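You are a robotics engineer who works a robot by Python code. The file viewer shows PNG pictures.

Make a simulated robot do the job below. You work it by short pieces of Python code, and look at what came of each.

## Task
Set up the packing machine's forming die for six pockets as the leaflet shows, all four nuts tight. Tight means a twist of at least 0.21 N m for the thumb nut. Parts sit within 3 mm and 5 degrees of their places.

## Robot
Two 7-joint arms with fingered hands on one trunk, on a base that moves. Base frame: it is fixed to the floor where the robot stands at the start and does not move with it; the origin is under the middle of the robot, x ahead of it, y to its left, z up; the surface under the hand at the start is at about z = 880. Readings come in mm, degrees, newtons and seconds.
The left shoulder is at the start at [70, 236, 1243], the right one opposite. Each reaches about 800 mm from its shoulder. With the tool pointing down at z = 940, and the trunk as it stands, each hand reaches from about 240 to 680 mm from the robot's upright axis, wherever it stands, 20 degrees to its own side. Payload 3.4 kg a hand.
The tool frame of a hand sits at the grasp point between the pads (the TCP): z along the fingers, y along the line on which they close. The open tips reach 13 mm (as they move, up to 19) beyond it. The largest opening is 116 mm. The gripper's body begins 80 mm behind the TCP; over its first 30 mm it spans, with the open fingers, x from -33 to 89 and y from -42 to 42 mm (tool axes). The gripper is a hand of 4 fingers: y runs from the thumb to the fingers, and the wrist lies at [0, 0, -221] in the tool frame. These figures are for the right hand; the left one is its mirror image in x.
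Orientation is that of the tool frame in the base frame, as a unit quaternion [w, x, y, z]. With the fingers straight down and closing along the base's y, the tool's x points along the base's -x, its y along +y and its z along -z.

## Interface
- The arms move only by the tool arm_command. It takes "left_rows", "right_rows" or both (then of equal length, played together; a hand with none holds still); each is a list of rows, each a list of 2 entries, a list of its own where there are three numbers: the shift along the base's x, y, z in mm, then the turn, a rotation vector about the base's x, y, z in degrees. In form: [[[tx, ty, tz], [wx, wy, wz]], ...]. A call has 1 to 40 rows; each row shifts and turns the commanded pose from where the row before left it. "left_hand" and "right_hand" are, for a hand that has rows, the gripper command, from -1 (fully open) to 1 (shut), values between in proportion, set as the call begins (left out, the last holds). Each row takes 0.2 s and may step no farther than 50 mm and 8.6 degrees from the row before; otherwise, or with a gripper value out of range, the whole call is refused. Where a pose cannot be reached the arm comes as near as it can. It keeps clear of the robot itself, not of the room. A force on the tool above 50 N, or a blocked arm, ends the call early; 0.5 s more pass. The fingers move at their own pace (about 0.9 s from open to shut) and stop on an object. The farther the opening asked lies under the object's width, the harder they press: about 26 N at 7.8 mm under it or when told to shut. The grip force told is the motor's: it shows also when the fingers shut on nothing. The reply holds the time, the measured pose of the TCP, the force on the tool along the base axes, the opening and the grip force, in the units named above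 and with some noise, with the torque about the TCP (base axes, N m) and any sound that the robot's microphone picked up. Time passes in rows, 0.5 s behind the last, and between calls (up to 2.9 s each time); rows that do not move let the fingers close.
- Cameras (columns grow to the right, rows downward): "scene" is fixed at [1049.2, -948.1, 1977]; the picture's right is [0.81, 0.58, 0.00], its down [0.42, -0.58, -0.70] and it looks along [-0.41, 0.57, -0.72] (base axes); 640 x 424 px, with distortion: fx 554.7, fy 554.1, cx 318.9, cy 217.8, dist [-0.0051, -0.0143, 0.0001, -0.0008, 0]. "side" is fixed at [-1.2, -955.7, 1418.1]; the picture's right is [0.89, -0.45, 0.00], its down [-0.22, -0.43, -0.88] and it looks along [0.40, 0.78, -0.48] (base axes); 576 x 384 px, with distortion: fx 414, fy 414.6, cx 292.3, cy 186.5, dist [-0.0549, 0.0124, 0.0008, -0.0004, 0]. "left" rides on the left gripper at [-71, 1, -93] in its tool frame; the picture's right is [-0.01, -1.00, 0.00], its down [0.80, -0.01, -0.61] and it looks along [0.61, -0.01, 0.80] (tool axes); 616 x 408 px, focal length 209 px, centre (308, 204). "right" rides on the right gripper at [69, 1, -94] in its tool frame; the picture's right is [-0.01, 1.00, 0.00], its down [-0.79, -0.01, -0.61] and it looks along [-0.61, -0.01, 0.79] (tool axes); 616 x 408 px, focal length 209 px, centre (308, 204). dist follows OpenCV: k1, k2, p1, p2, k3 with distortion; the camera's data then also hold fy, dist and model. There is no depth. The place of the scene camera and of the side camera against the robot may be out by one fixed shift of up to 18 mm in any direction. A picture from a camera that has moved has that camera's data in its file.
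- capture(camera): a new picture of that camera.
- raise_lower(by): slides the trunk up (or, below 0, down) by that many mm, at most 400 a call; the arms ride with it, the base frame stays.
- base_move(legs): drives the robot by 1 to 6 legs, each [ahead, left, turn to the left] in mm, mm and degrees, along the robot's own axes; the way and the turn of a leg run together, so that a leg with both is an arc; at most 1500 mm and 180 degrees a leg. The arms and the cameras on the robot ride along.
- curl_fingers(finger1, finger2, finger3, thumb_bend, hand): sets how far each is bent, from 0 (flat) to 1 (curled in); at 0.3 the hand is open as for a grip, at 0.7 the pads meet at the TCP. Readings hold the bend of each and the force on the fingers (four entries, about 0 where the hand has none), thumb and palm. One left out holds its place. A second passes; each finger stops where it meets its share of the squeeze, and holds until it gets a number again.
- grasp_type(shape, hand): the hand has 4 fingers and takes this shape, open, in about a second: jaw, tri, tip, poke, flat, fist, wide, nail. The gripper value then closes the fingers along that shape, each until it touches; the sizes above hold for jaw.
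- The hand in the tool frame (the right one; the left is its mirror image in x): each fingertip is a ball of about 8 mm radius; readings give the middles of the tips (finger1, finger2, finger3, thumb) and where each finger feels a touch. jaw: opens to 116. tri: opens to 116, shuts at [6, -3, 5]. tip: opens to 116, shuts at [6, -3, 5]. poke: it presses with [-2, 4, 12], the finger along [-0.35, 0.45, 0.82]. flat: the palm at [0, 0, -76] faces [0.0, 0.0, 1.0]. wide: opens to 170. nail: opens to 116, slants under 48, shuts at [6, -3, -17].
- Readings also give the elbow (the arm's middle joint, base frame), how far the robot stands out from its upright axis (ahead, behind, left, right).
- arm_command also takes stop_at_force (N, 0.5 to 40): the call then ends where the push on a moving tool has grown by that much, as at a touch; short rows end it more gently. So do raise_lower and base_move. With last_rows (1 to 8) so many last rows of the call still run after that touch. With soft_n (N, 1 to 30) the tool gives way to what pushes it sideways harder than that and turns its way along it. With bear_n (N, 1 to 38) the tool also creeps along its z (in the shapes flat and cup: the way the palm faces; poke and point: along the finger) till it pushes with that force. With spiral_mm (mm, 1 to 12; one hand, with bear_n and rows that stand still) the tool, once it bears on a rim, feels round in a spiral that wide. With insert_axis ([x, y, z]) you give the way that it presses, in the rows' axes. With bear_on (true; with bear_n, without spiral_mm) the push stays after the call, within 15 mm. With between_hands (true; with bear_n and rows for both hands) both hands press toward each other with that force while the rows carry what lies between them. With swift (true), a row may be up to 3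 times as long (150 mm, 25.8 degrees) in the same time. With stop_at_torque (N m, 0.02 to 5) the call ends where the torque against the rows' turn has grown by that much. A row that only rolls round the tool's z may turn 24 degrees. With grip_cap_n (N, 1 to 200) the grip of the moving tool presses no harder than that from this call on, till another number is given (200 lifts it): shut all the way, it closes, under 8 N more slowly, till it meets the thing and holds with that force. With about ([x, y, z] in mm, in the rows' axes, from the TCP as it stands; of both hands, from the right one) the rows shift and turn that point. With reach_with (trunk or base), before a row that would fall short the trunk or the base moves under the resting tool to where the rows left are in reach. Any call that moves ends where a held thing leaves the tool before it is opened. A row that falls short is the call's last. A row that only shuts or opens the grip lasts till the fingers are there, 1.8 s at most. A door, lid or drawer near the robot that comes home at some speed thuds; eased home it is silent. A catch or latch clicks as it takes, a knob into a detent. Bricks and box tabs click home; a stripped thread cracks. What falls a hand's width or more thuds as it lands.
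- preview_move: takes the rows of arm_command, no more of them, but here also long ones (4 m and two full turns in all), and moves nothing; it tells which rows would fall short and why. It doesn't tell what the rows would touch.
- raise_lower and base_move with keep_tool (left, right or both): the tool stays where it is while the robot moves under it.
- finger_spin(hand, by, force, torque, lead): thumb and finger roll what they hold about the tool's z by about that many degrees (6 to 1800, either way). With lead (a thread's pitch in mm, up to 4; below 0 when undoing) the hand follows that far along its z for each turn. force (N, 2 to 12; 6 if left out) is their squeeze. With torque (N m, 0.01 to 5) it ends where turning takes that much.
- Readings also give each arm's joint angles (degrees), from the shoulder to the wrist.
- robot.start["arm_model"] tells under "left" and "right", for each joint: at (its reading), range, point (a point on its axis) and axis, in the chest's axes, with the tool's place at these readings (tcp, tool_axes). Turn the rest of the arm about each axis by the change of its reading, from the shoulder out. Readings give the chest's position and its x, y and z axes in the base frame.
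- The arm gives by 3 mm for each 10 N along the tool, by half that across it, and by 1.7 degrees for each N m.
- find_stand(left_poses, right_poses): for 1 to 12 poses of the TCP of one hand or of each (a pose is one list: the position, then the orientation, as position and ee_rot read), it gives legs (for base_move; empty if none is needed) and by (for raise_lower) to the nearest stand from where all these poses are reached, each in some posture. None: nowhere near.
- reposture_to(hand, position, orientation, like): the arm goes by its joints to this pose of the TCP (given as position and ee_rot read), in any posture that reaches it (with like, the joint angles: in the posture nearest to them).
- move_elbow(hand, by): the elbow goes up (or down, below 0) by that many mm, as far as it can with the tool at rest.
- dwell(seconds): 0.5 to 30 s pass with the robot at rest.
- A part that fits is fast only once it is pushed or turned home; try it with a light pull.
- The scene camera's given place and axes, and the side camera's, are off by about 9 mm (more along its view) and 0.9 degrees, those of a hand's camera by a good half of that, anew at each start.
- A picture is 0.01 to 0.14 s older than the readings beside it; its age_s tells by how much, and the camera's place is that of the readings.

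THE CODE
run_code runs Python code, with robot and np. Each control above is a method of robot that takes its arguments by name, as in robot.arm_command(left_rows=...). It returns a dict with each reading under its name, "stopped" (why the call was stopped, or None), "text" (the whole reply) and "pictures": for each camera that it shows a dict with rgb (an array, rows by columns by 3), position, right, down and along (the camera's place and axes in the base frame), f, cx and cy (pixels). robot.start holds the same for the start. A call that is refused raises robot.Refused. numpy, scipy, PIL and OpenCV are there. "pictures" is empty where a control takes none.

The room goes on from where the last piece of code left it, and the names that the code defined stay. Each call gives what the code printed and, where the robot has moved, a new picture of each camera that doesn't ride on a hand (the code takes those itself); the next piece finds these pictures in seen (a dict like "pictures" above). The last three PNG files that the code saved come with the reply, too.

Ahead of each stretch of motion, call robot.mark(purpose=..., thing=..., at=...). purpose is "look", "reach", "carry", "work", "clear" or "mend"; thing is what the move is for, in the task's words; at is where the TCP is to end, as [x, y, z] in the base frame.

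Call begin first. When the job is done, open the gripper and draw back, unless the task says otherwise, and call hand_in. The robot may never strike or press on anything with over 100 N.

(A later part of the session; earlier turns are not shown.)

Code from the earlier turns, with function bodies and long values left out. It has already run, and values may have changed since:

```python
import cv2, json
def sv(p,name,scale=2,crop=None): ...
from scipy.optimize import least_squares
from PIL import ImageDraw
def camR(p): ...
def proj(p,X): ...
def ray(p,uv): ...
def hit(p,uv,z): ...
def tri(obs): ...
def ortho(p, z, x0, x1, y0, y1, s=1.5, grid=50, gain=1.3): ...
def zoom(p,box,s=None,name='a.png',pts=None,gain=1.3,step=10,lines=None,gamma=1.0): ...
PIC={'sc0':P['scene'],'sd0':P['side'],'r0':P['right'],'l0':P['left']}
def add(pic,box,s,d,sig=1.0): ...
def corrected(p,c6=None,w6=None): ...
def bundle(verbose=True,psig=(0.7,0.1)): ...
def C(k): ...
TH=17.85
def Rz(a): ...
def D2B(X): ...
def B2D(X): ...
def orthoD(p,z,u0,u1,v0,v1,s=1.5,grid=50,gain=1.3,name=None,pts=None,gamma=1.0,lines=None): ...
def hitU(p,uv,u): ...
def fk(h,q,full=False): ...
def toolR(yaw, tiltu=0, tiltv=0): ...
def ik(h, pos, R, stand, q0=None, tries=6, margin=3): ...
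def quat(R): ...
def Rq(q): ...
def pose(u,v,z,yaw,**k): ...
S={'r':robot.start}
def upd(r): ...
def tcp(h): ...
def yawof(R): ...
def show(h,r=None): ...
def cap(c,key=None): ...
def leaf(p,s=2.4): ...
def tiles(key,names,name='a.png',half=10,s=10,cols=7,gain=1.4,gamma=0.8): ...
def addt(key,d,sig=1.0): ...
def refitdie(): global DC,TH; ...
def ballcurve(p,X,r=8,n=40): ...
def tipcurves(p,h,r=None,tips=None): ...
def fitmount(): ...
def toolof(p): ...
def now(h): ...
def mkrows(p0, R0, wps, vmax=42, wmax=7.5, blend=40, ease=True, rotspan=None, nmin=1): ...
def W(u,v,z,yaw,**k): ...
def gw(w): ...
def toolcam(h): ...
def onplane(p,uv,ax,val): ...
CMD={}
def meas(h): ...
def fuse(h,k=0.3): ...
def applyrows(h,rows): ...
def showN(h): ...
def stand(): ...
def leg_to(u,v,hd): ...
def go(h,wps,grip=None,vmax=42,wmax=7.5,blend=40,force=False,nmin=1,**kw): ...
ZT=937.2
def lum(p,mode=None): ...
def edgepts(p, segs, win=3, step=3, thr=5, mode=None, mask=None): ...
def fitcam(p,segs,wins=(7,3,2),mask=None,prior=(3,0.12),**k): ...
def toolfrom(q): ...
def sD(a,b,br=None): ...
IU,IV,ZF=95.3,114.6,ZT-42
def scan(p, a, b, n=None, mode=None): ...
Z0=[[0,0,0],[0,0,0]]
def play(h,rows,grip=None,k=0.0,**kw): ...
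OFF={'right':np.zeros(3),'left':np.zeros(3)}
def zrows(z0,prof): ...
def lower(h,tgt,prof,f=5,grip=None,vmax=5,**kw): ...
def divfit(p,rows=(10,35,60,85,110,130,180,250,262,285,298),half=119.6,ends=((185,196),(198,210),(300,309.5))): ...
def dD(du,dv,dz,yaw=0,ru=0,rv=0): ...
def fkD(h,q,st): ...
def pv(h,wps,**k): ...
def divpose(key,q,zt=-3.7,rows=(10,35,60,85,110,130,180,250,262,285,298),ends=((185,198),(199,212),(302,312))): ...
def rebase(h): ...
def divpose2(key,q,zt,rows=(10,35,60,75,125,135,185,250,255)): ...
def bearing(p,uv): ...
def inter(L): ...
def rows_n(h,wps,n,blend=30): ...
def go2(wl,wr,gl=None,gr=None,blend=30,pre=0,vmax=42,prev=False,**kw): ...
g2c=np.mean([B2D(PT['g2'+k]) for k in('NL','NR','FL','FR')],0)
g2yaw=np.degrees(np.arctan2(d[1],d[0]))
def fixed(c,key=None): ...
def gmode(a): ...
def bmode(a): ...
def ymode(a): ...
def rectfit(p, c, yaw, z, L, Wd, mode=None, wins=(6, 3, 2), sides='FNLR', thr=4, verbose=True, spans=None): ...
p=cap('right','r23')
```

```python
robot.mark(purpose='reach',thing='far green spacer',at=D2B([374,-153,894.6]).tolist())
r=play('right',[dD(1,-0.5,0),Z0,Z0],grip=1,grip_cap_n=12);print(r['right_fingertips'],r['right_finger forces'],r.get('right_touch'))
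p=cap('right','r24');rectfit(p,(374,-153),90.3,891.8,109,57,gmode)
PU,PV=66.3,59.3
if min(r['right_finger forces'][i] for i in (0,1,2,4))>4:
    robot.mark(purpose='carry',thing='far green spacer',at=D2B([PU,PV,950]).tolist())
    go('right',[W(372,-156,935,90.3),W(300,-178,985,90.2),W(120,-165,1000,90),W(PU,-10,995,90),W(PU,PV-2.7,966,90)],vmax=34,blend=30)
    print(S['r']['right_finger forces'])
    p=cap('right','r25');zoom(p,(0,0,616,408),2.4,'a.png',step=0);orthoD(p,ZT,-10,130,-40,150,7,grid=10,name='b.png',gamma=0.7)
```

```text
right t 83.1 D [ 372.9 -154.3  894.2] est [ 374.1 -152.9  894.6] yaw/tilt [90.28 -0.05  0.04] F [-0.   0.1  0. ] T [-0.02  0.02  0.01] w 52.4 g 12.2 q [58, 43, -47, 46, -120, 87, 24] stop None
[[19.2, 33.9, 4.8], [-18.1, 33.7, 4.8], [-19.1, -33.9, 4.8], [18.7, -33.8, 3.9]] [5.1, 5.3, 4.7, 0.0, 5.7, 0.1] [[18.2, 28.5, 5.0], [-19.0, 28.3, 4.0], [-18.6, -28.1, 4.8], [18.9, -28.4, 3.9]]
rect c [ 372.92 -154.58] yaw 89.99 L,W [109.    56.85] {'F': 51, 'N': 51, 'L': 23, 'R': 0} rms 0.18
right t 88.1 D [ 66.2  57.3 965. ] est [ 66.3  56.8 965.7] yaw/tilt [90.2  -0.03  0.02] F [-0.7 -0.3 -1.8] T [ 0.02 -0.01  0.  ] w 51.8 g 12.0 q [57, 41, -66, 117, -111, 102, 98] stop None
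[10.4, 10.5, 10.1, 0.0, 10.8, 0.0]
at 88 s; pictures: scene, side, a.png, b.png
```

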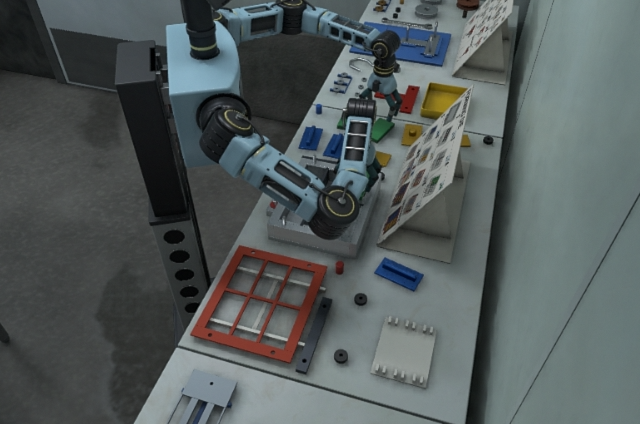

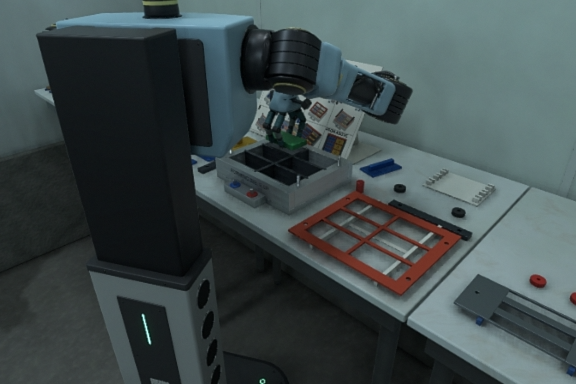

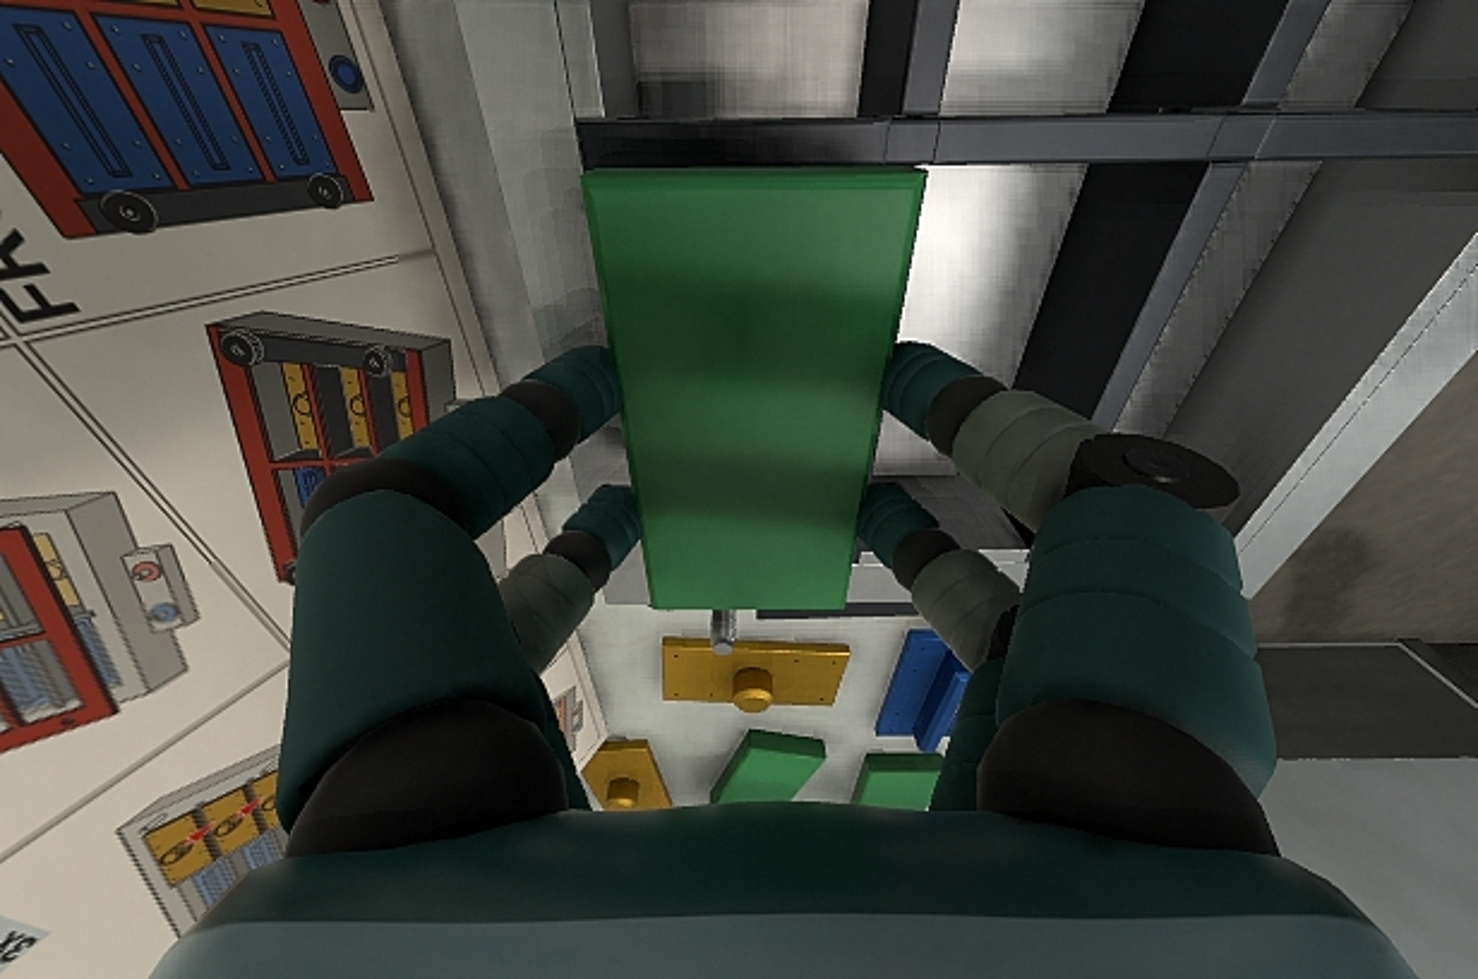

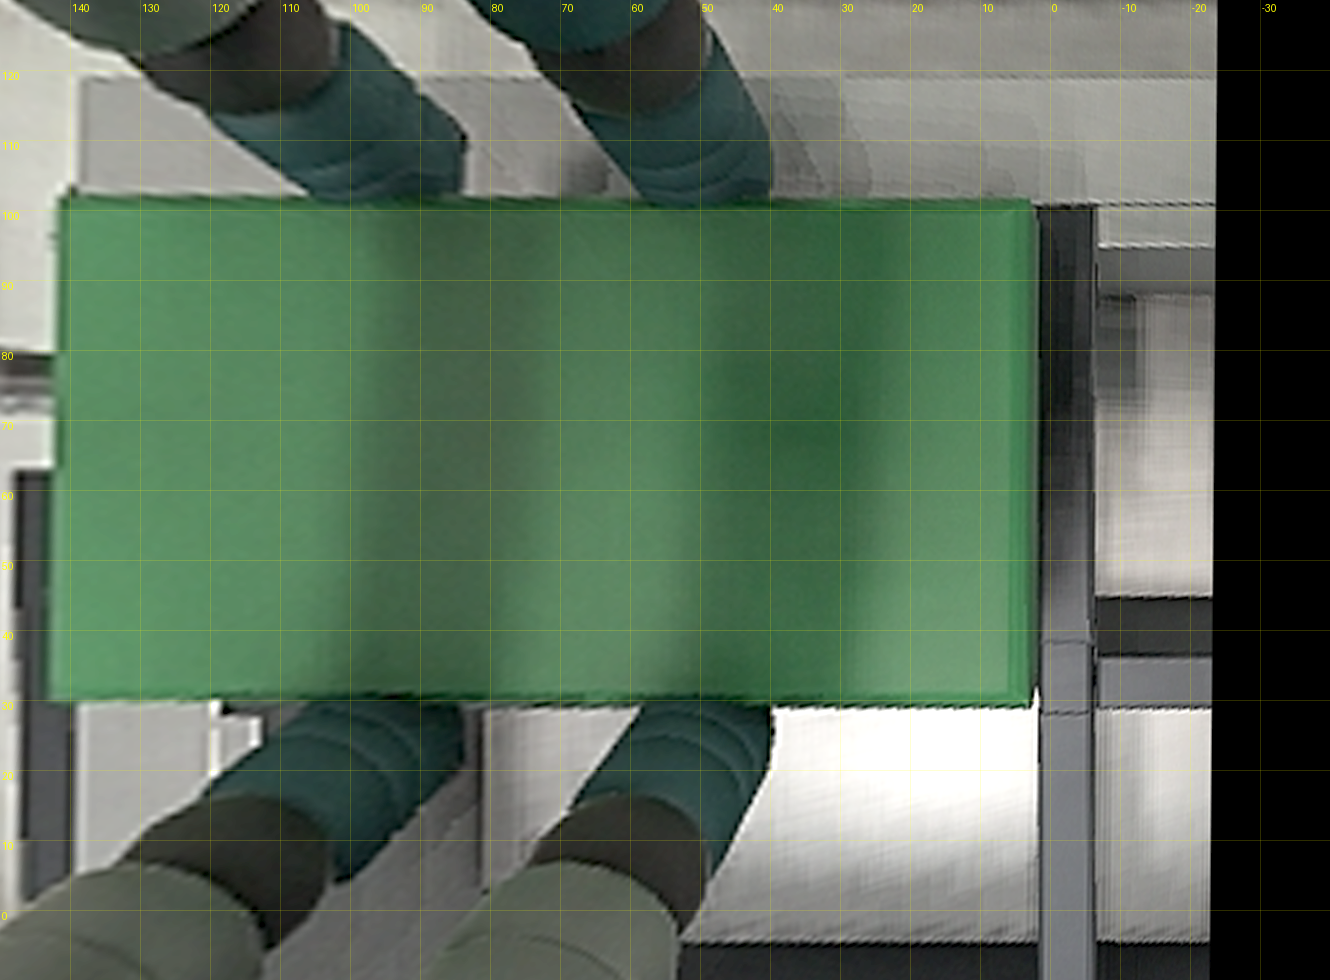

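```python
def handmask(h,extra=None,tips=None):
    tc=toolcam(h);m=np.zeros((408,616),np.uint8);m[322:]=1
    for t in (tips if tips is not None else S['r'][h+'_fingertips']):
        t=np.array(t,float);sg=np.sign(t[1]) if abs(t[1])>1 else 1;pip=np.array([t[0],sg*(49+(abs(t[1])-21)*0.33),-36]);b=np.array([t[0],sg*30,-80])
        for A,B,r0,r1 in((t,pip,10,14),(pip,b,16,19)):
            for s in np.linspace(0,1,12):
                X=A+s*(B-A)
                if np.linalg.norm(X-tc['position'])>25: cv2.fillPoly(m,[ballcurve(tc,X,r0+s*(r1-r0)).round().astype(np.int32)],1)
    if extra is not None:
        cv2.fillPoly(m,[cv2.convexHull(proj(tc,np.array(extra,float)).round().astype(np.int32))],1)
    return cv2.dilate(m,np.ones((7,7),np.uint8))>0
def box(c,hx,hy,z0,z1): return [[c[0]+a*hx,c[1]+b*hy,z] for a in(-1,1) for b in(-1,1) for z in(z0,z1)]
HT=3.9
def gridsegs(p,bright=True):
    c=B2D(p['position']);sg=[];ZD=ZT-0.5
    vs=[(-110,-9),(9,110)];us=[(-91,-42),(-24,24),(42,91)]
    for s in(-1,1):
        if (c[0]-s*IU)*s<-8: sg+=[sD((s*IU,a,ZT),(s*IU,b,ZT),(s,0,0)) for a,b in vs]
        if (c[1]-s*IV)*s<-8: sg+=[sD((a,s*IV,ZT),(b,s*IV,ZT),(0,s,0)) for a,b in us]
        for u0 in(-33.3,33.3):
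            if (c[0]-(u0+s*HT))*s<0: sg+=[sD((u0+s*HT,a,ZD),(u0+s*HT,b,ZD),(s,0,0) if bright else None) for a,b in vs]
        if (c[1]-s*HT)*s<0: sg+=[sD((a,s*HT,ZD),(b,s*HT,ZD),(0,s,0) if bright else None) for a,b in us]
    return sg
def fitgrid(key,extra=None,bright=True,wins=(7,3,2),name='c.png',pre=(0,2.5,0),segs=None,tips=None,thr=8):
    p=corrected(C(key),np.zeros(6),np.concatenate([Rz(TH)@np.array(pre,float),np.zeros(3)]));h=p['cam'];m=handmask(h,extra,tips);sg=segs or gridsegs(p,bright)
    q=fitcam(p,sg,wins=wins,mask=m,thr=thr);tp,tR=toolfrom(q);print('tool',B2D(tp).round(2),yawof(tR).round(2))
    if name:
        E=edgepts(q,sg,2,mask=m,thr=thr);pp=dict(q);pp['rgb']=np.where(m[...,None],q['rgb']*0.6,q['rgb'])
        im=zoom(pp,(0,0,616,340),2.4,None,step=0,gamma=0.7,lines=[proj(q,np.linspace(s[0],s[1],2)) for s in sg if min((s[0]-q['position'])@q['along'],(s[1]-q['position'])@q['along'])>5]);d=ImageDraw.Draw(im)
        for e in E: d.ellipse([e[1][0]*2.4-1,e[1][1]*2.4-1,e[1][0]*2.4+1,e[1][1]*2.4+1],fill=(255,0,0))
        im.save(name)
    return q,tp,tR
q,tp,tR=fitgrid('r25',box((0.5,0),56,29.5,0,16))
zs=tp[2]-2.5
x=rectfit(q,B2D(tp),90,zs,109,57,gmode,sides='FNL')
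orthoD(q,zs,30,105,-5,125,10,grid=10,name='a.png',gamma=0.7);print(B2D(q['position']))
```

```text
cam shift (die axes) [ 0.31 -0.15 -0.29] [-0.12 -0.16 -0.09] res {1: (37, 0.2), 5: (6, -0.1), 6: (22, -0.3), 7: (6, 0.4), 9: (7, -0.0), 14: (20, -0.0), 15: (18, -0.0)}
tool [ 66.84  59.46 964.56] [90.11  0.13 -0.1 ]
rect c [67.07 59.22] yaw 89.61 L,W [109.    57.05] {'F': 45, 'N': 50, 'L': 23} rms 0.15
[  69.35574796   -5.40914752 1060.52744059]
at 88 s; pictures: c.png, a.png
```

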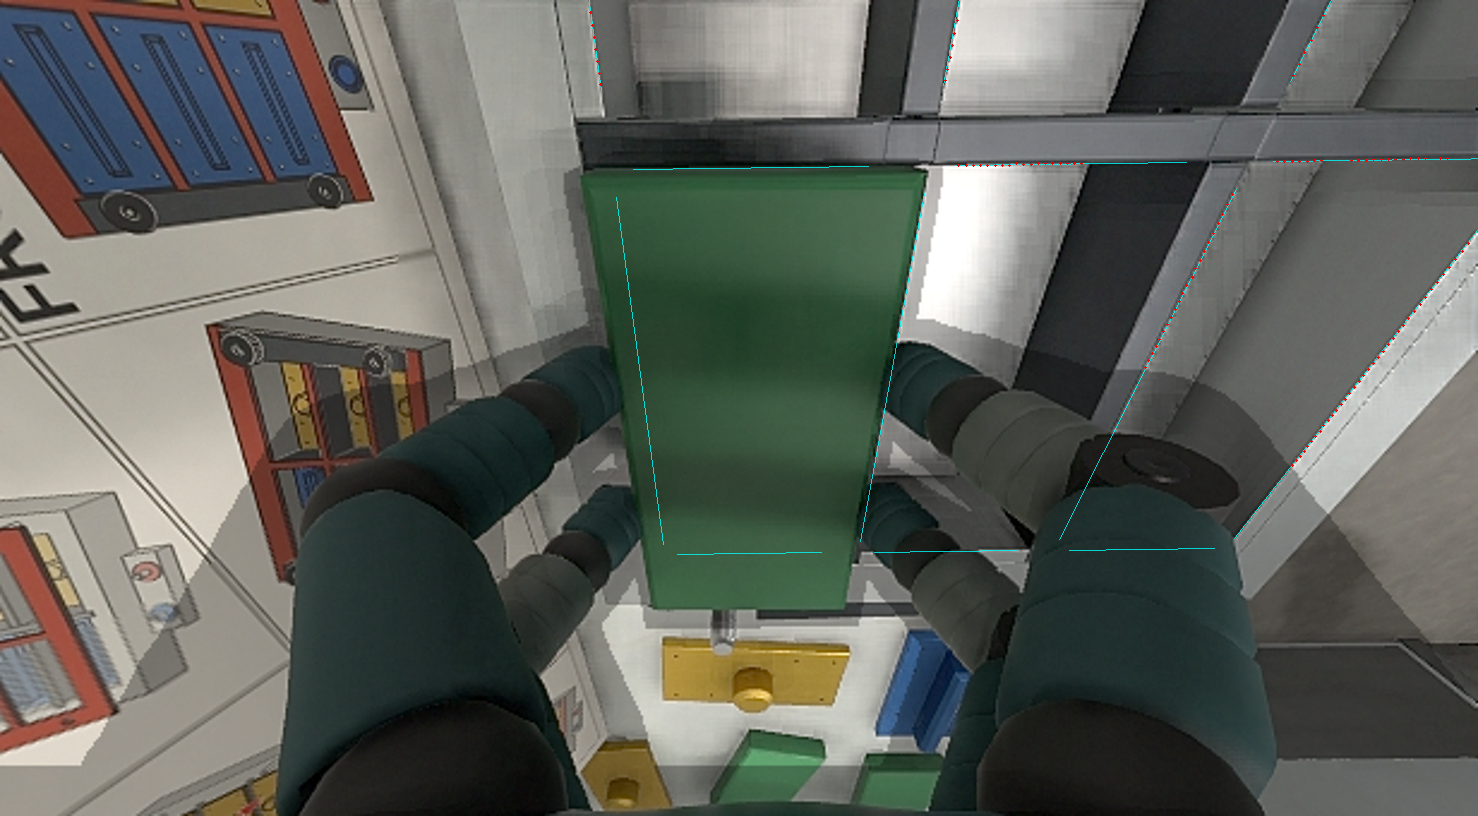

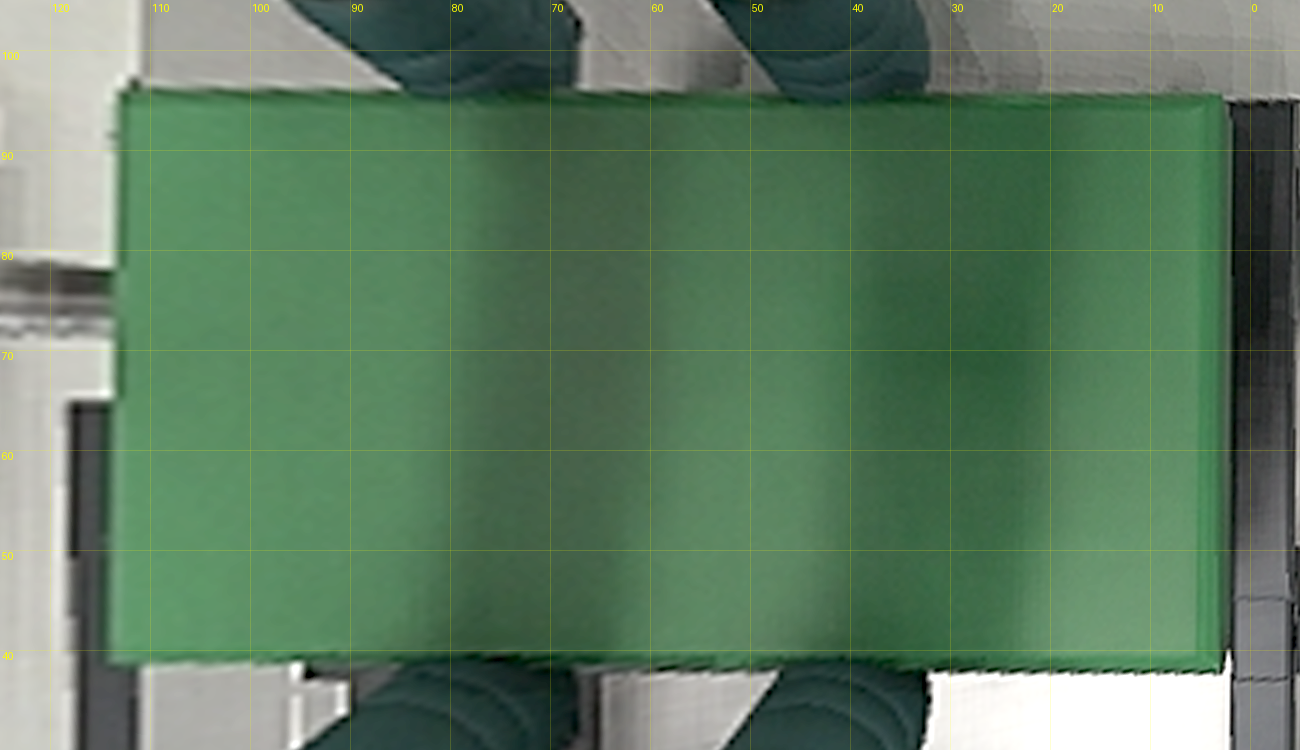

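```python
CMD['right']=(tp,tR)
play('right',[dD(-0.45,0.4,-5,0.2),dD(-0.35,0.3,-4,0.2)])
cap('right','r26');q,tp,tR=fitgrid('r26',box((0.5,0),56,29.5,0,16),name=None)
zs=tp[2]-2.7;x=rectfit(q,B2D(tp),90,zs,109,57,gmode,sides='FNL')
orthoD(q,ZT+1,25,110,-15,25,14,grid=5,name='a.png',gamma=0.5,gain=1.5);print(B2D(q['position']))
```

```text
right t 88.9 D [ 66.7  56.5 955.9] est [ 66.   60.2 955.6] yaw/tilt [90.26 -0.05 -0.03] F [-0.7 -0.8 -1.9] T [-0.03 -0.02 -0.02] w 51.8 g 11.7 q [57, 41, -66, 117, -112, 101, 98] stop None
cam shift (die axes) [0.07 0.6  0.62] [-0.09 -0.11 -0.14] res {1: (32, 0.2), 5: (4, -0.2), 6: (17, -0.3), 7: (6, 0.3), 9: (6, -0.0), 14: (15, -0.1), 15: (18, 0.0)}
tool [ 67.16  59.42 956.43] [90.12  0.06 -0.12]
rect c [67.34 59.36] yaw 89.65 L,W [109.    57.21] {'F': 49, 'N': 50, 'L': 23} rms 0.16
[  69.81389938   -5.4100773  1052.42619199]
at 89 s; pictures: scene, side, a.png
```

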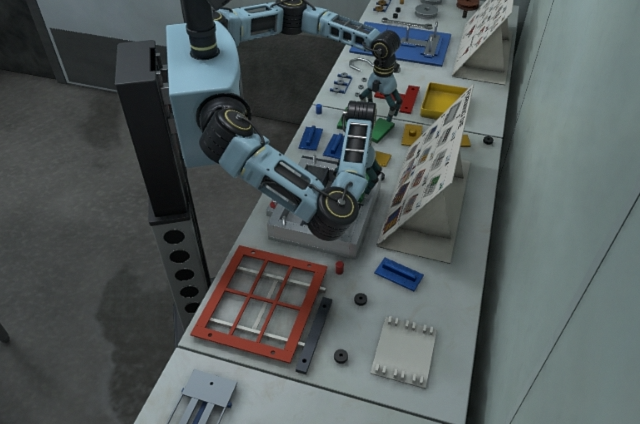

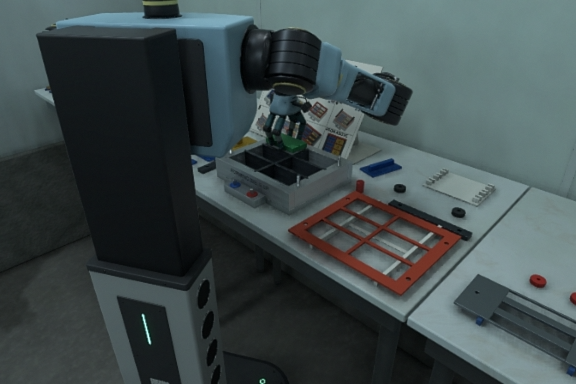

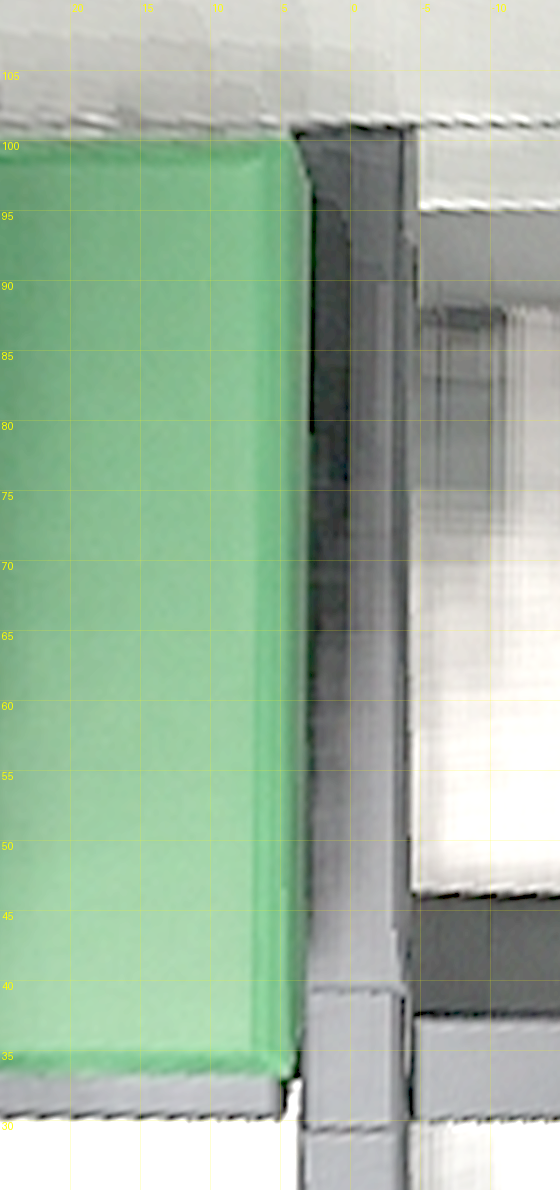

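```python
play('right',[dD(-0.55,0.55,-0.5,0.18),dD(-0.55,0.55,-0.5,0.17)])
cap('right','r26');q,tp,tR=fitgrid('r26',box((0.5,0),56,29.5,0,16),name=None)
zs=tp[2]-2.7;x=rectfit(q,B2D(tp),90,zs,109,57,gmode,sides='FNL')
orthoD(q,ZT+1,25,110,-15,25,14,grid=5,name='a.png',gamma=0.5,gain=1.5);print(B2D(q['position']))
```

```text
right t 89.5 D [ 64.2  59.3 955.7] est [ 64.9  61.3 954.6] yaw/tilt [90.59 -0.04 -0.07] F [-0.4 -0.1 -1.2] T [ 0.02  0.02 -0.01] w 51.8 g 11.7 q [57, 41, -67, 117, -112, 101, 98] stop None
cam shift (die axes) [ 1.31 -1.34 -0.38] [-0.06 -0.09 -0.08] res {1: (31, 0.1), 5: (3, -0.2), 6: (15, -0.3), 7: (5, 0.3), 9: (14, -0.6), 10: (20, -0.6), 11: (34, -0.1), 12: (5, -0.1), 17: (12, 0.8), 18: (19, 0.4)}
tool [ 65.73  60.39 955.23] [90.5   0.05 -0.13]
rect c [65.92 60.35] yaw 90.02 L,W [109.    57.14] {'F': 46, 'N': 49, 'L': 23} rms 0.19
[  68.835785     -4.40667101 1051.2305078 ]
at 89 s; pictures: scene, side, a.png
```

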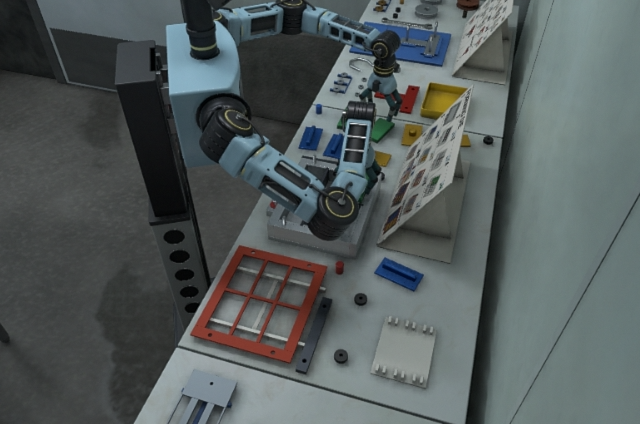

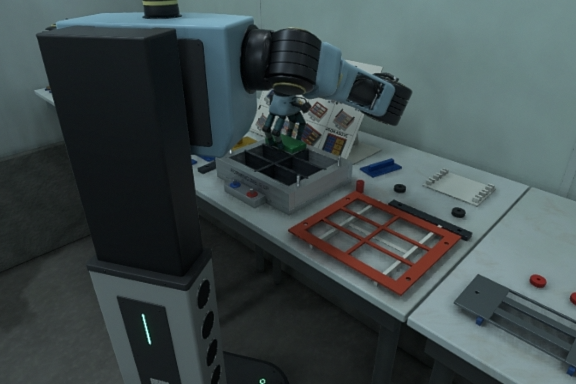

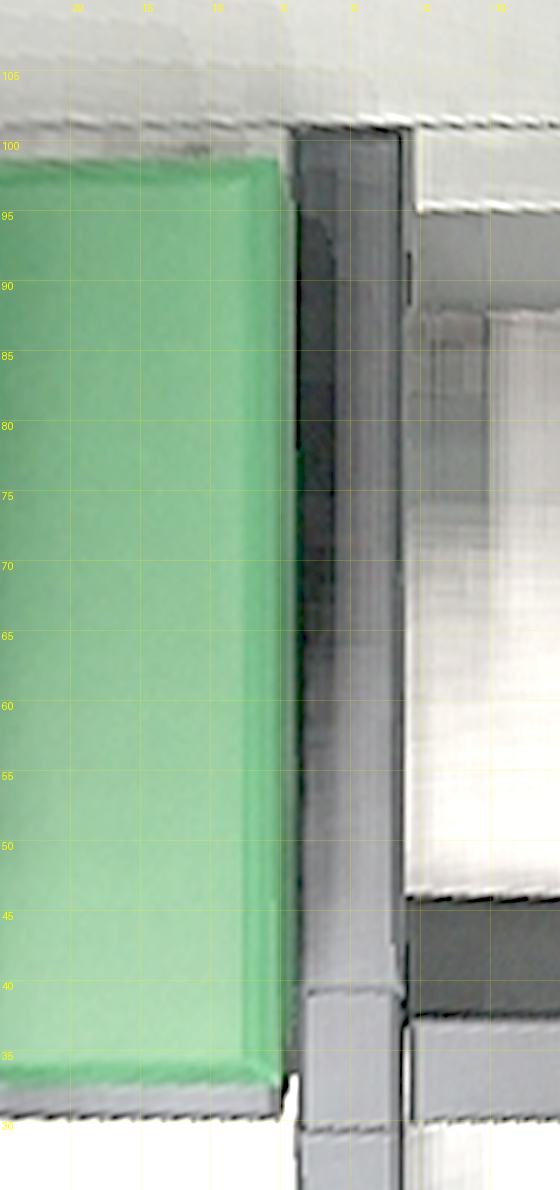

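```python
CMD['right']=(tp,tR);OFF['right']=Rz(TH)@np.array([0.3,2.6,0])
r=play('right',zrows(955.2,[(946,0.8)]),stop_at_force=2.5);print(r['right_fingertips'],r['right_finger forces'],r.get('right_touch'))
cap('right','r27');q,tp,tR=fitgrid('r27',box((0.5,0),56,29.5,0,16),name=None)
zs=tp[2]-2.7;x=rectfit(q,B2D(tp),90,zs,109,57,gmode,sides='FNL')
orthoD(q,ZT,15,115,-15,135,9,grid=5,name='a.png',gamma=0.6,gain=1.4)
zoom(fixed('side'),(255,115,335,175),14,'b.png',gamma=0.7)
```

```text
right t 91.8 D [ 65.   58.3 950.3] est [ 65.3  60.9 950.3] yaw/tilt [90.71  0.    0.06] F [-0.3  0.2 -1.9] T [ 0.03 -0.01  0.  ] w 51.8 g 11.7 q [56, 41, -67, 117, -113, 100, 98] stop stopped in row 9 (right hand): the force on the tool changed by as much as was asked; the commanded pose now lies on the row's line, as far along as the tool got
    stopped in row 9 (right hand) the force on the tool changed by as much as was asked; the commanded pose now lies on the row's line, as far along as the tool got
[[19.4, 33.4, 4.2], [-19.3, 33.4, 5.0], [-18.0, -34.5, 4.0], [18.8, -33.2, 3.7]] [10.5, 10.8, 10.9, 0.0, 11.1, 0.1] [[19.8, 27.6, 3.1], [-18.9, 28.5, 3.7], [-19.0, -29.1, 5.1], [19.0, -27.9, 4.4]]
cam shift (die axes) [0.78 0.66 0.43] [-0.38  0.09 -0.01] res {1: (29, 0.2), 5: (5, -0.2), 6: (14, -0.4), 7: (5, 0.4), 8: (11, 0.2), 9: (5, -0.2), 14: (18, 0.0), 15: (19, -0.0)}
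tool [ 65.6   60.83 950.34] [90.7  -0.09 -0.32]
rect c [65.76 60.55] yaw 90.18 L,W [109.    57.19] {'F': 47, 'N': 49, 'L': 23} rms 0.2
at 92 s; pictures: scene, side, a.png, b.png
```

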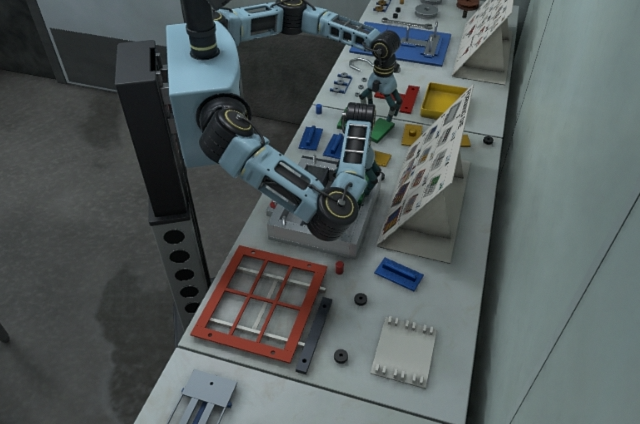

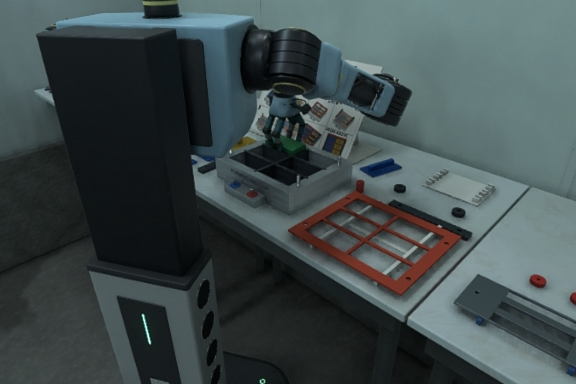

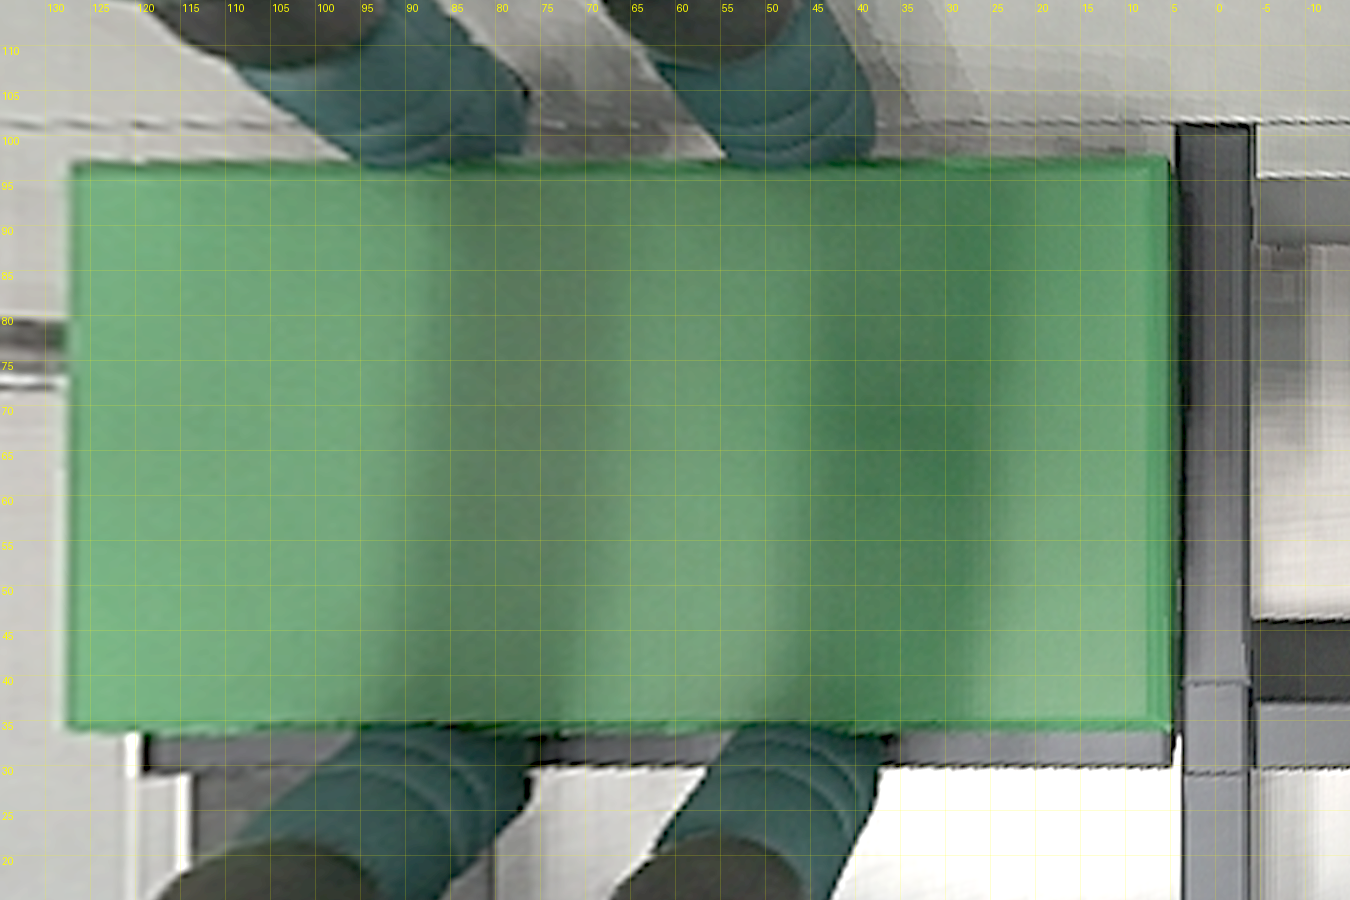

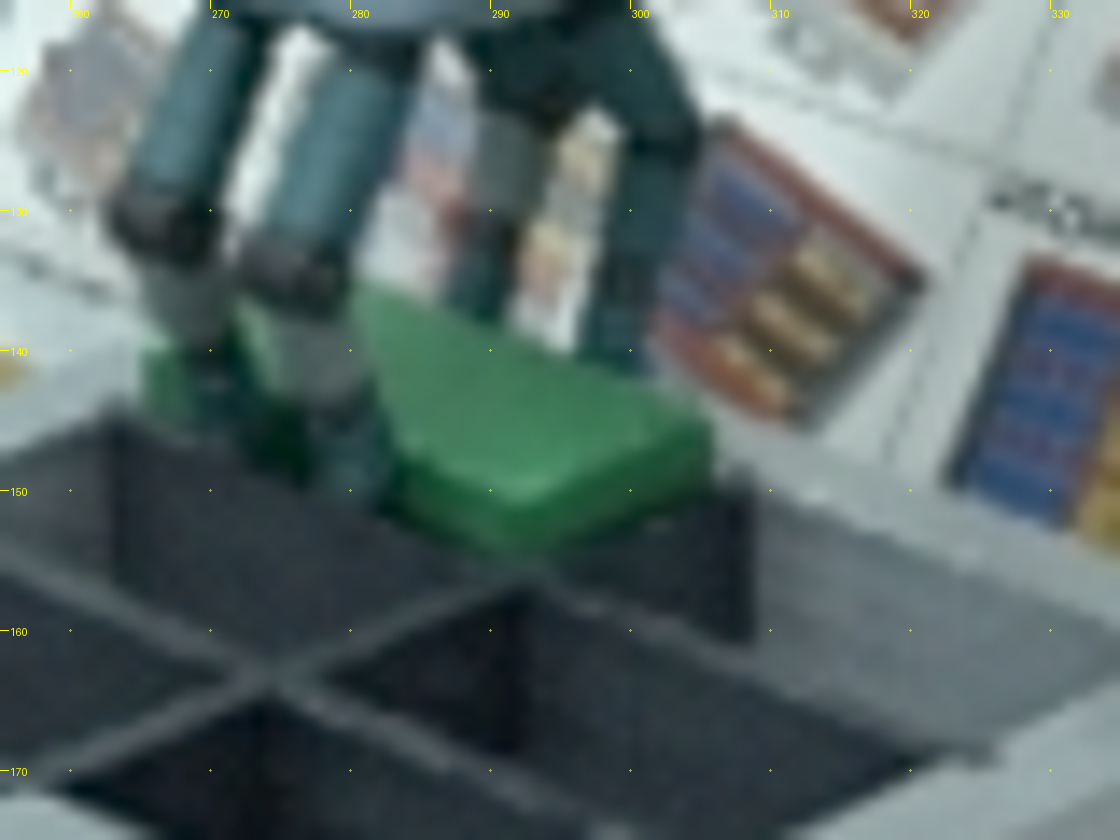

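```python
robot.mark(purpose='clear',thing='far green spacer',at=D2B([PU,PV,951]).tolist())
r=play('right',[Z0,Z0],grip=gw(68))
cap('right','r28');zoom(PIC['r28'],(0,0,616,408),2.4,'a.png',step=0)
```

```text
right t 93.3 D [ 64.1  57.5 951.3] est [ 65.3  60.9 950.3] yaw/tilt [90.71 -0.08 -0.03] F [ 0.  -0.1  0. ] T [0.01 0.01 0.01] w 67.8 g 0.1 q [56, 41, -67, 117, -113, 100, 98] stop None
at 93 s; pictures: scene, side, a.png
```

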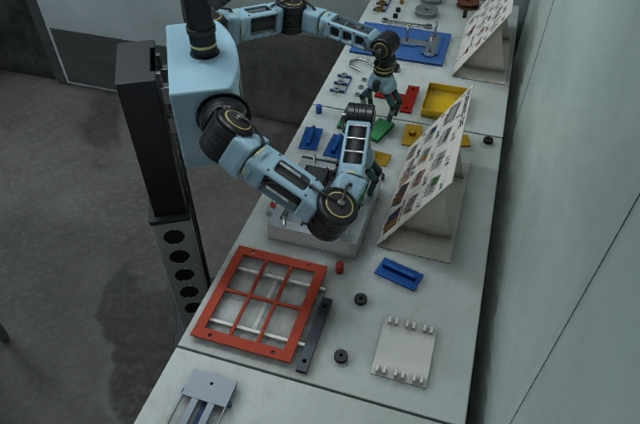

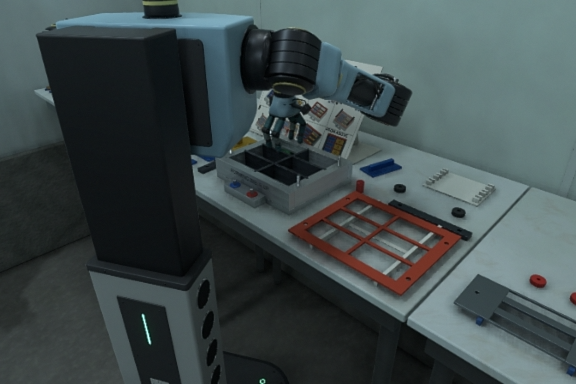

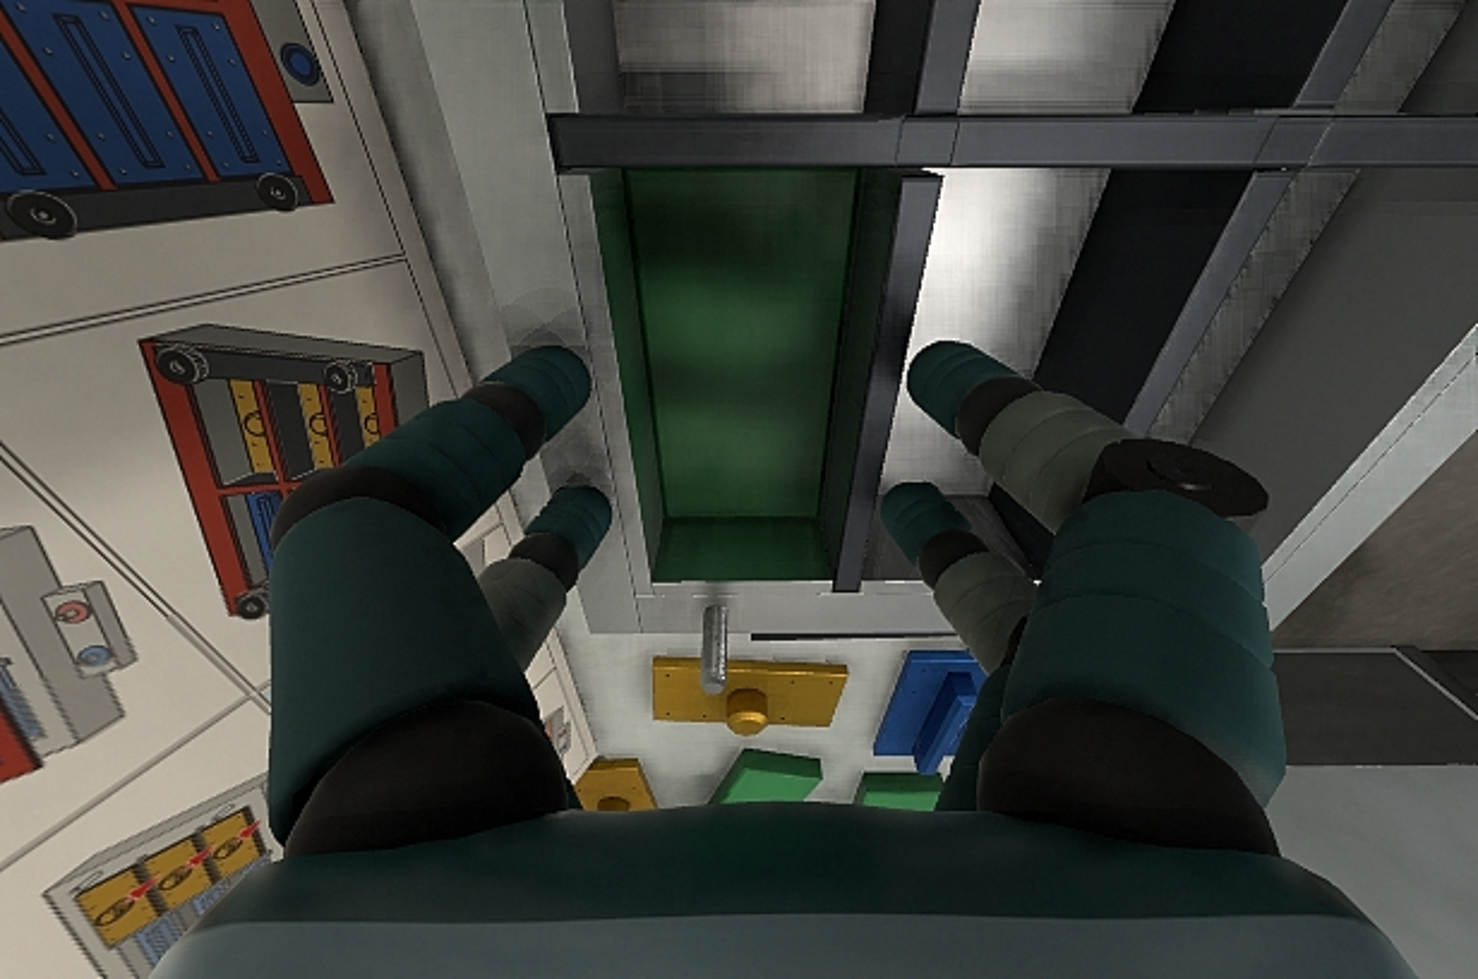

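```python
q,tp,tR=fitgrid('r28',None,name=None)
a=orthoD(q,907,25,110,-15,135,8,grid=5,name='a.png',gamma=0.6,gain=1.4)
p=cap('left','l29');print(B2D(now('left')[0]))
xg=rectfit(p,g2c,g2yaw,891.8,110,57,gmode)
tiles('l29',['g1FL','g1FR','g2FL','g2FR','g2NL','g2NR','bLF','bLN','n3','y1FL','y1NL','y1NR','capB','g1NL'],'b.png')
```

```text
cam shift (die axes) [ 0.6   0.17 -0.43] [ 0.01 -0.06 -0.11] res {1: (27, 0.3), 5: (5, -0.3), 6: (15, -0.3), 7: (5, 0.7), 8: (24, 0.4), 9: (5, -0.1), 10: (52, -0.3), 12: (3, -0.2), 13: (21, -0.4), 14: (16, 0.1), 15: (19, -0.4), 16: (7, 0.6)}
tool [ 64.9   60.15 950.9 ] [90.6  -0.02 -0.02]
[ 49.79047295 403.42507344 965.1045687 ]
rect c [ 50.95 401.69] yaw 72.57 L,W [111.62  57.87] {'F': 40, 'N': 40, 'L': 25, 'R': 17} rms 0.13
at 93 s; pictures: a.png, b.png
```

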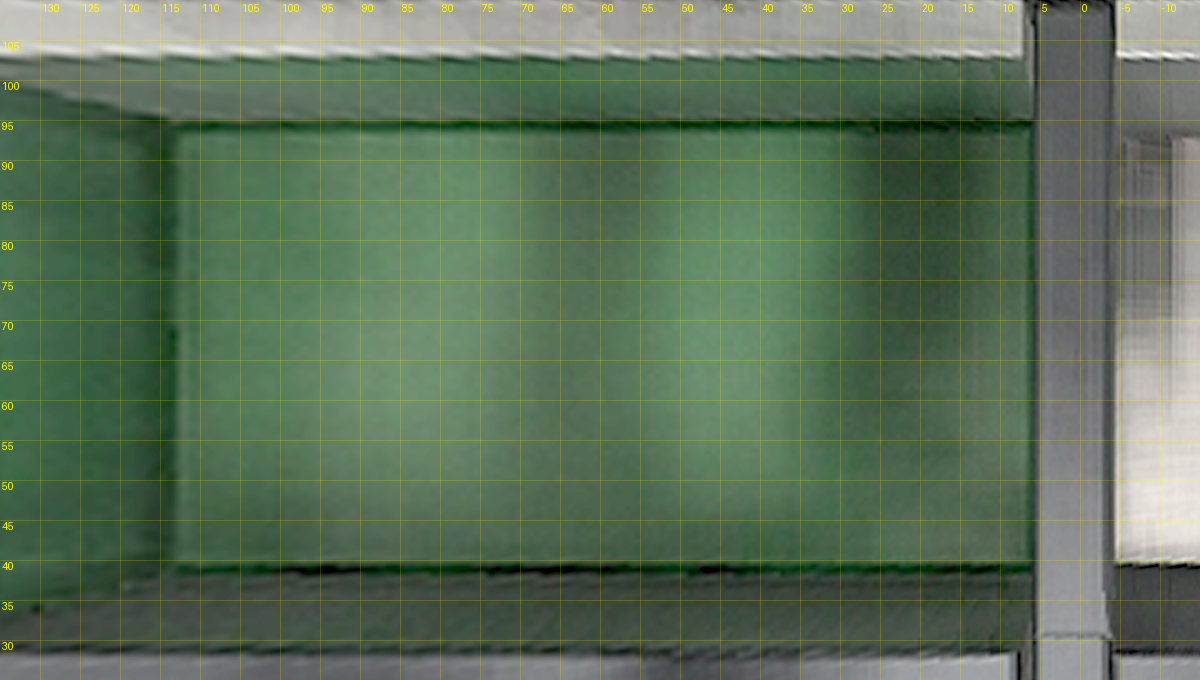

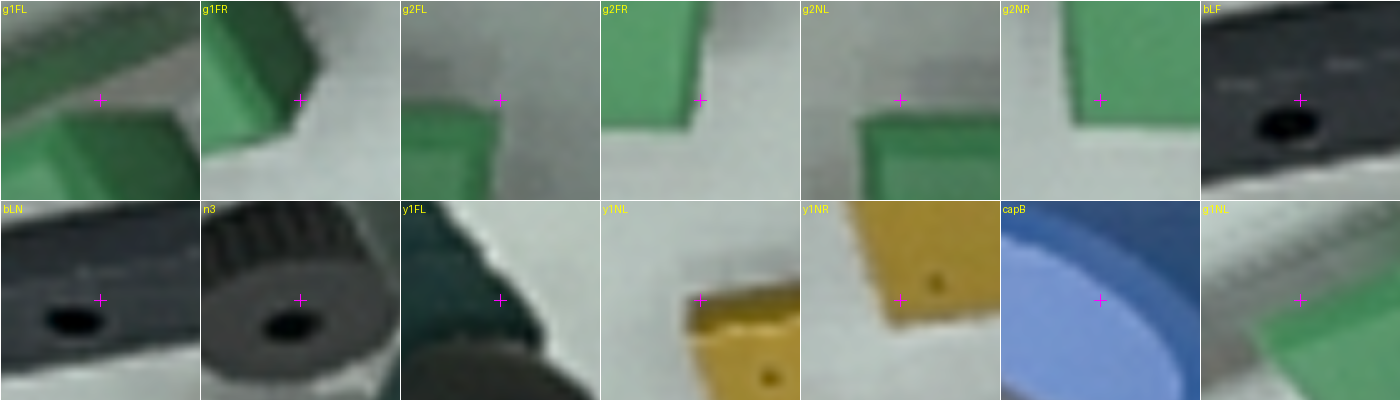

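```python
addt('l29',dict(g2FL=(499,118),g2FR=(688,129),g2NL=(858,121),g2NR=(1074,125),bLF=(1287,125),bLN=(74,321),n3=(290,326),y1NL=(685,333),y1NR=(888,327),g1FR=(289,133),g1NL=(1251,326)))
tiles('l5',['g1FL','g1FR','g1NR','g1NL','g2FL','g2FR','g2NL','g2NR','bLF','bLN','n3','y1FL','y1FR','y1NL','y1NR','capB','n1','dFL','dFR','b3NR'],'b.png')
```

```text
at 93 s; pictures: b.png
```

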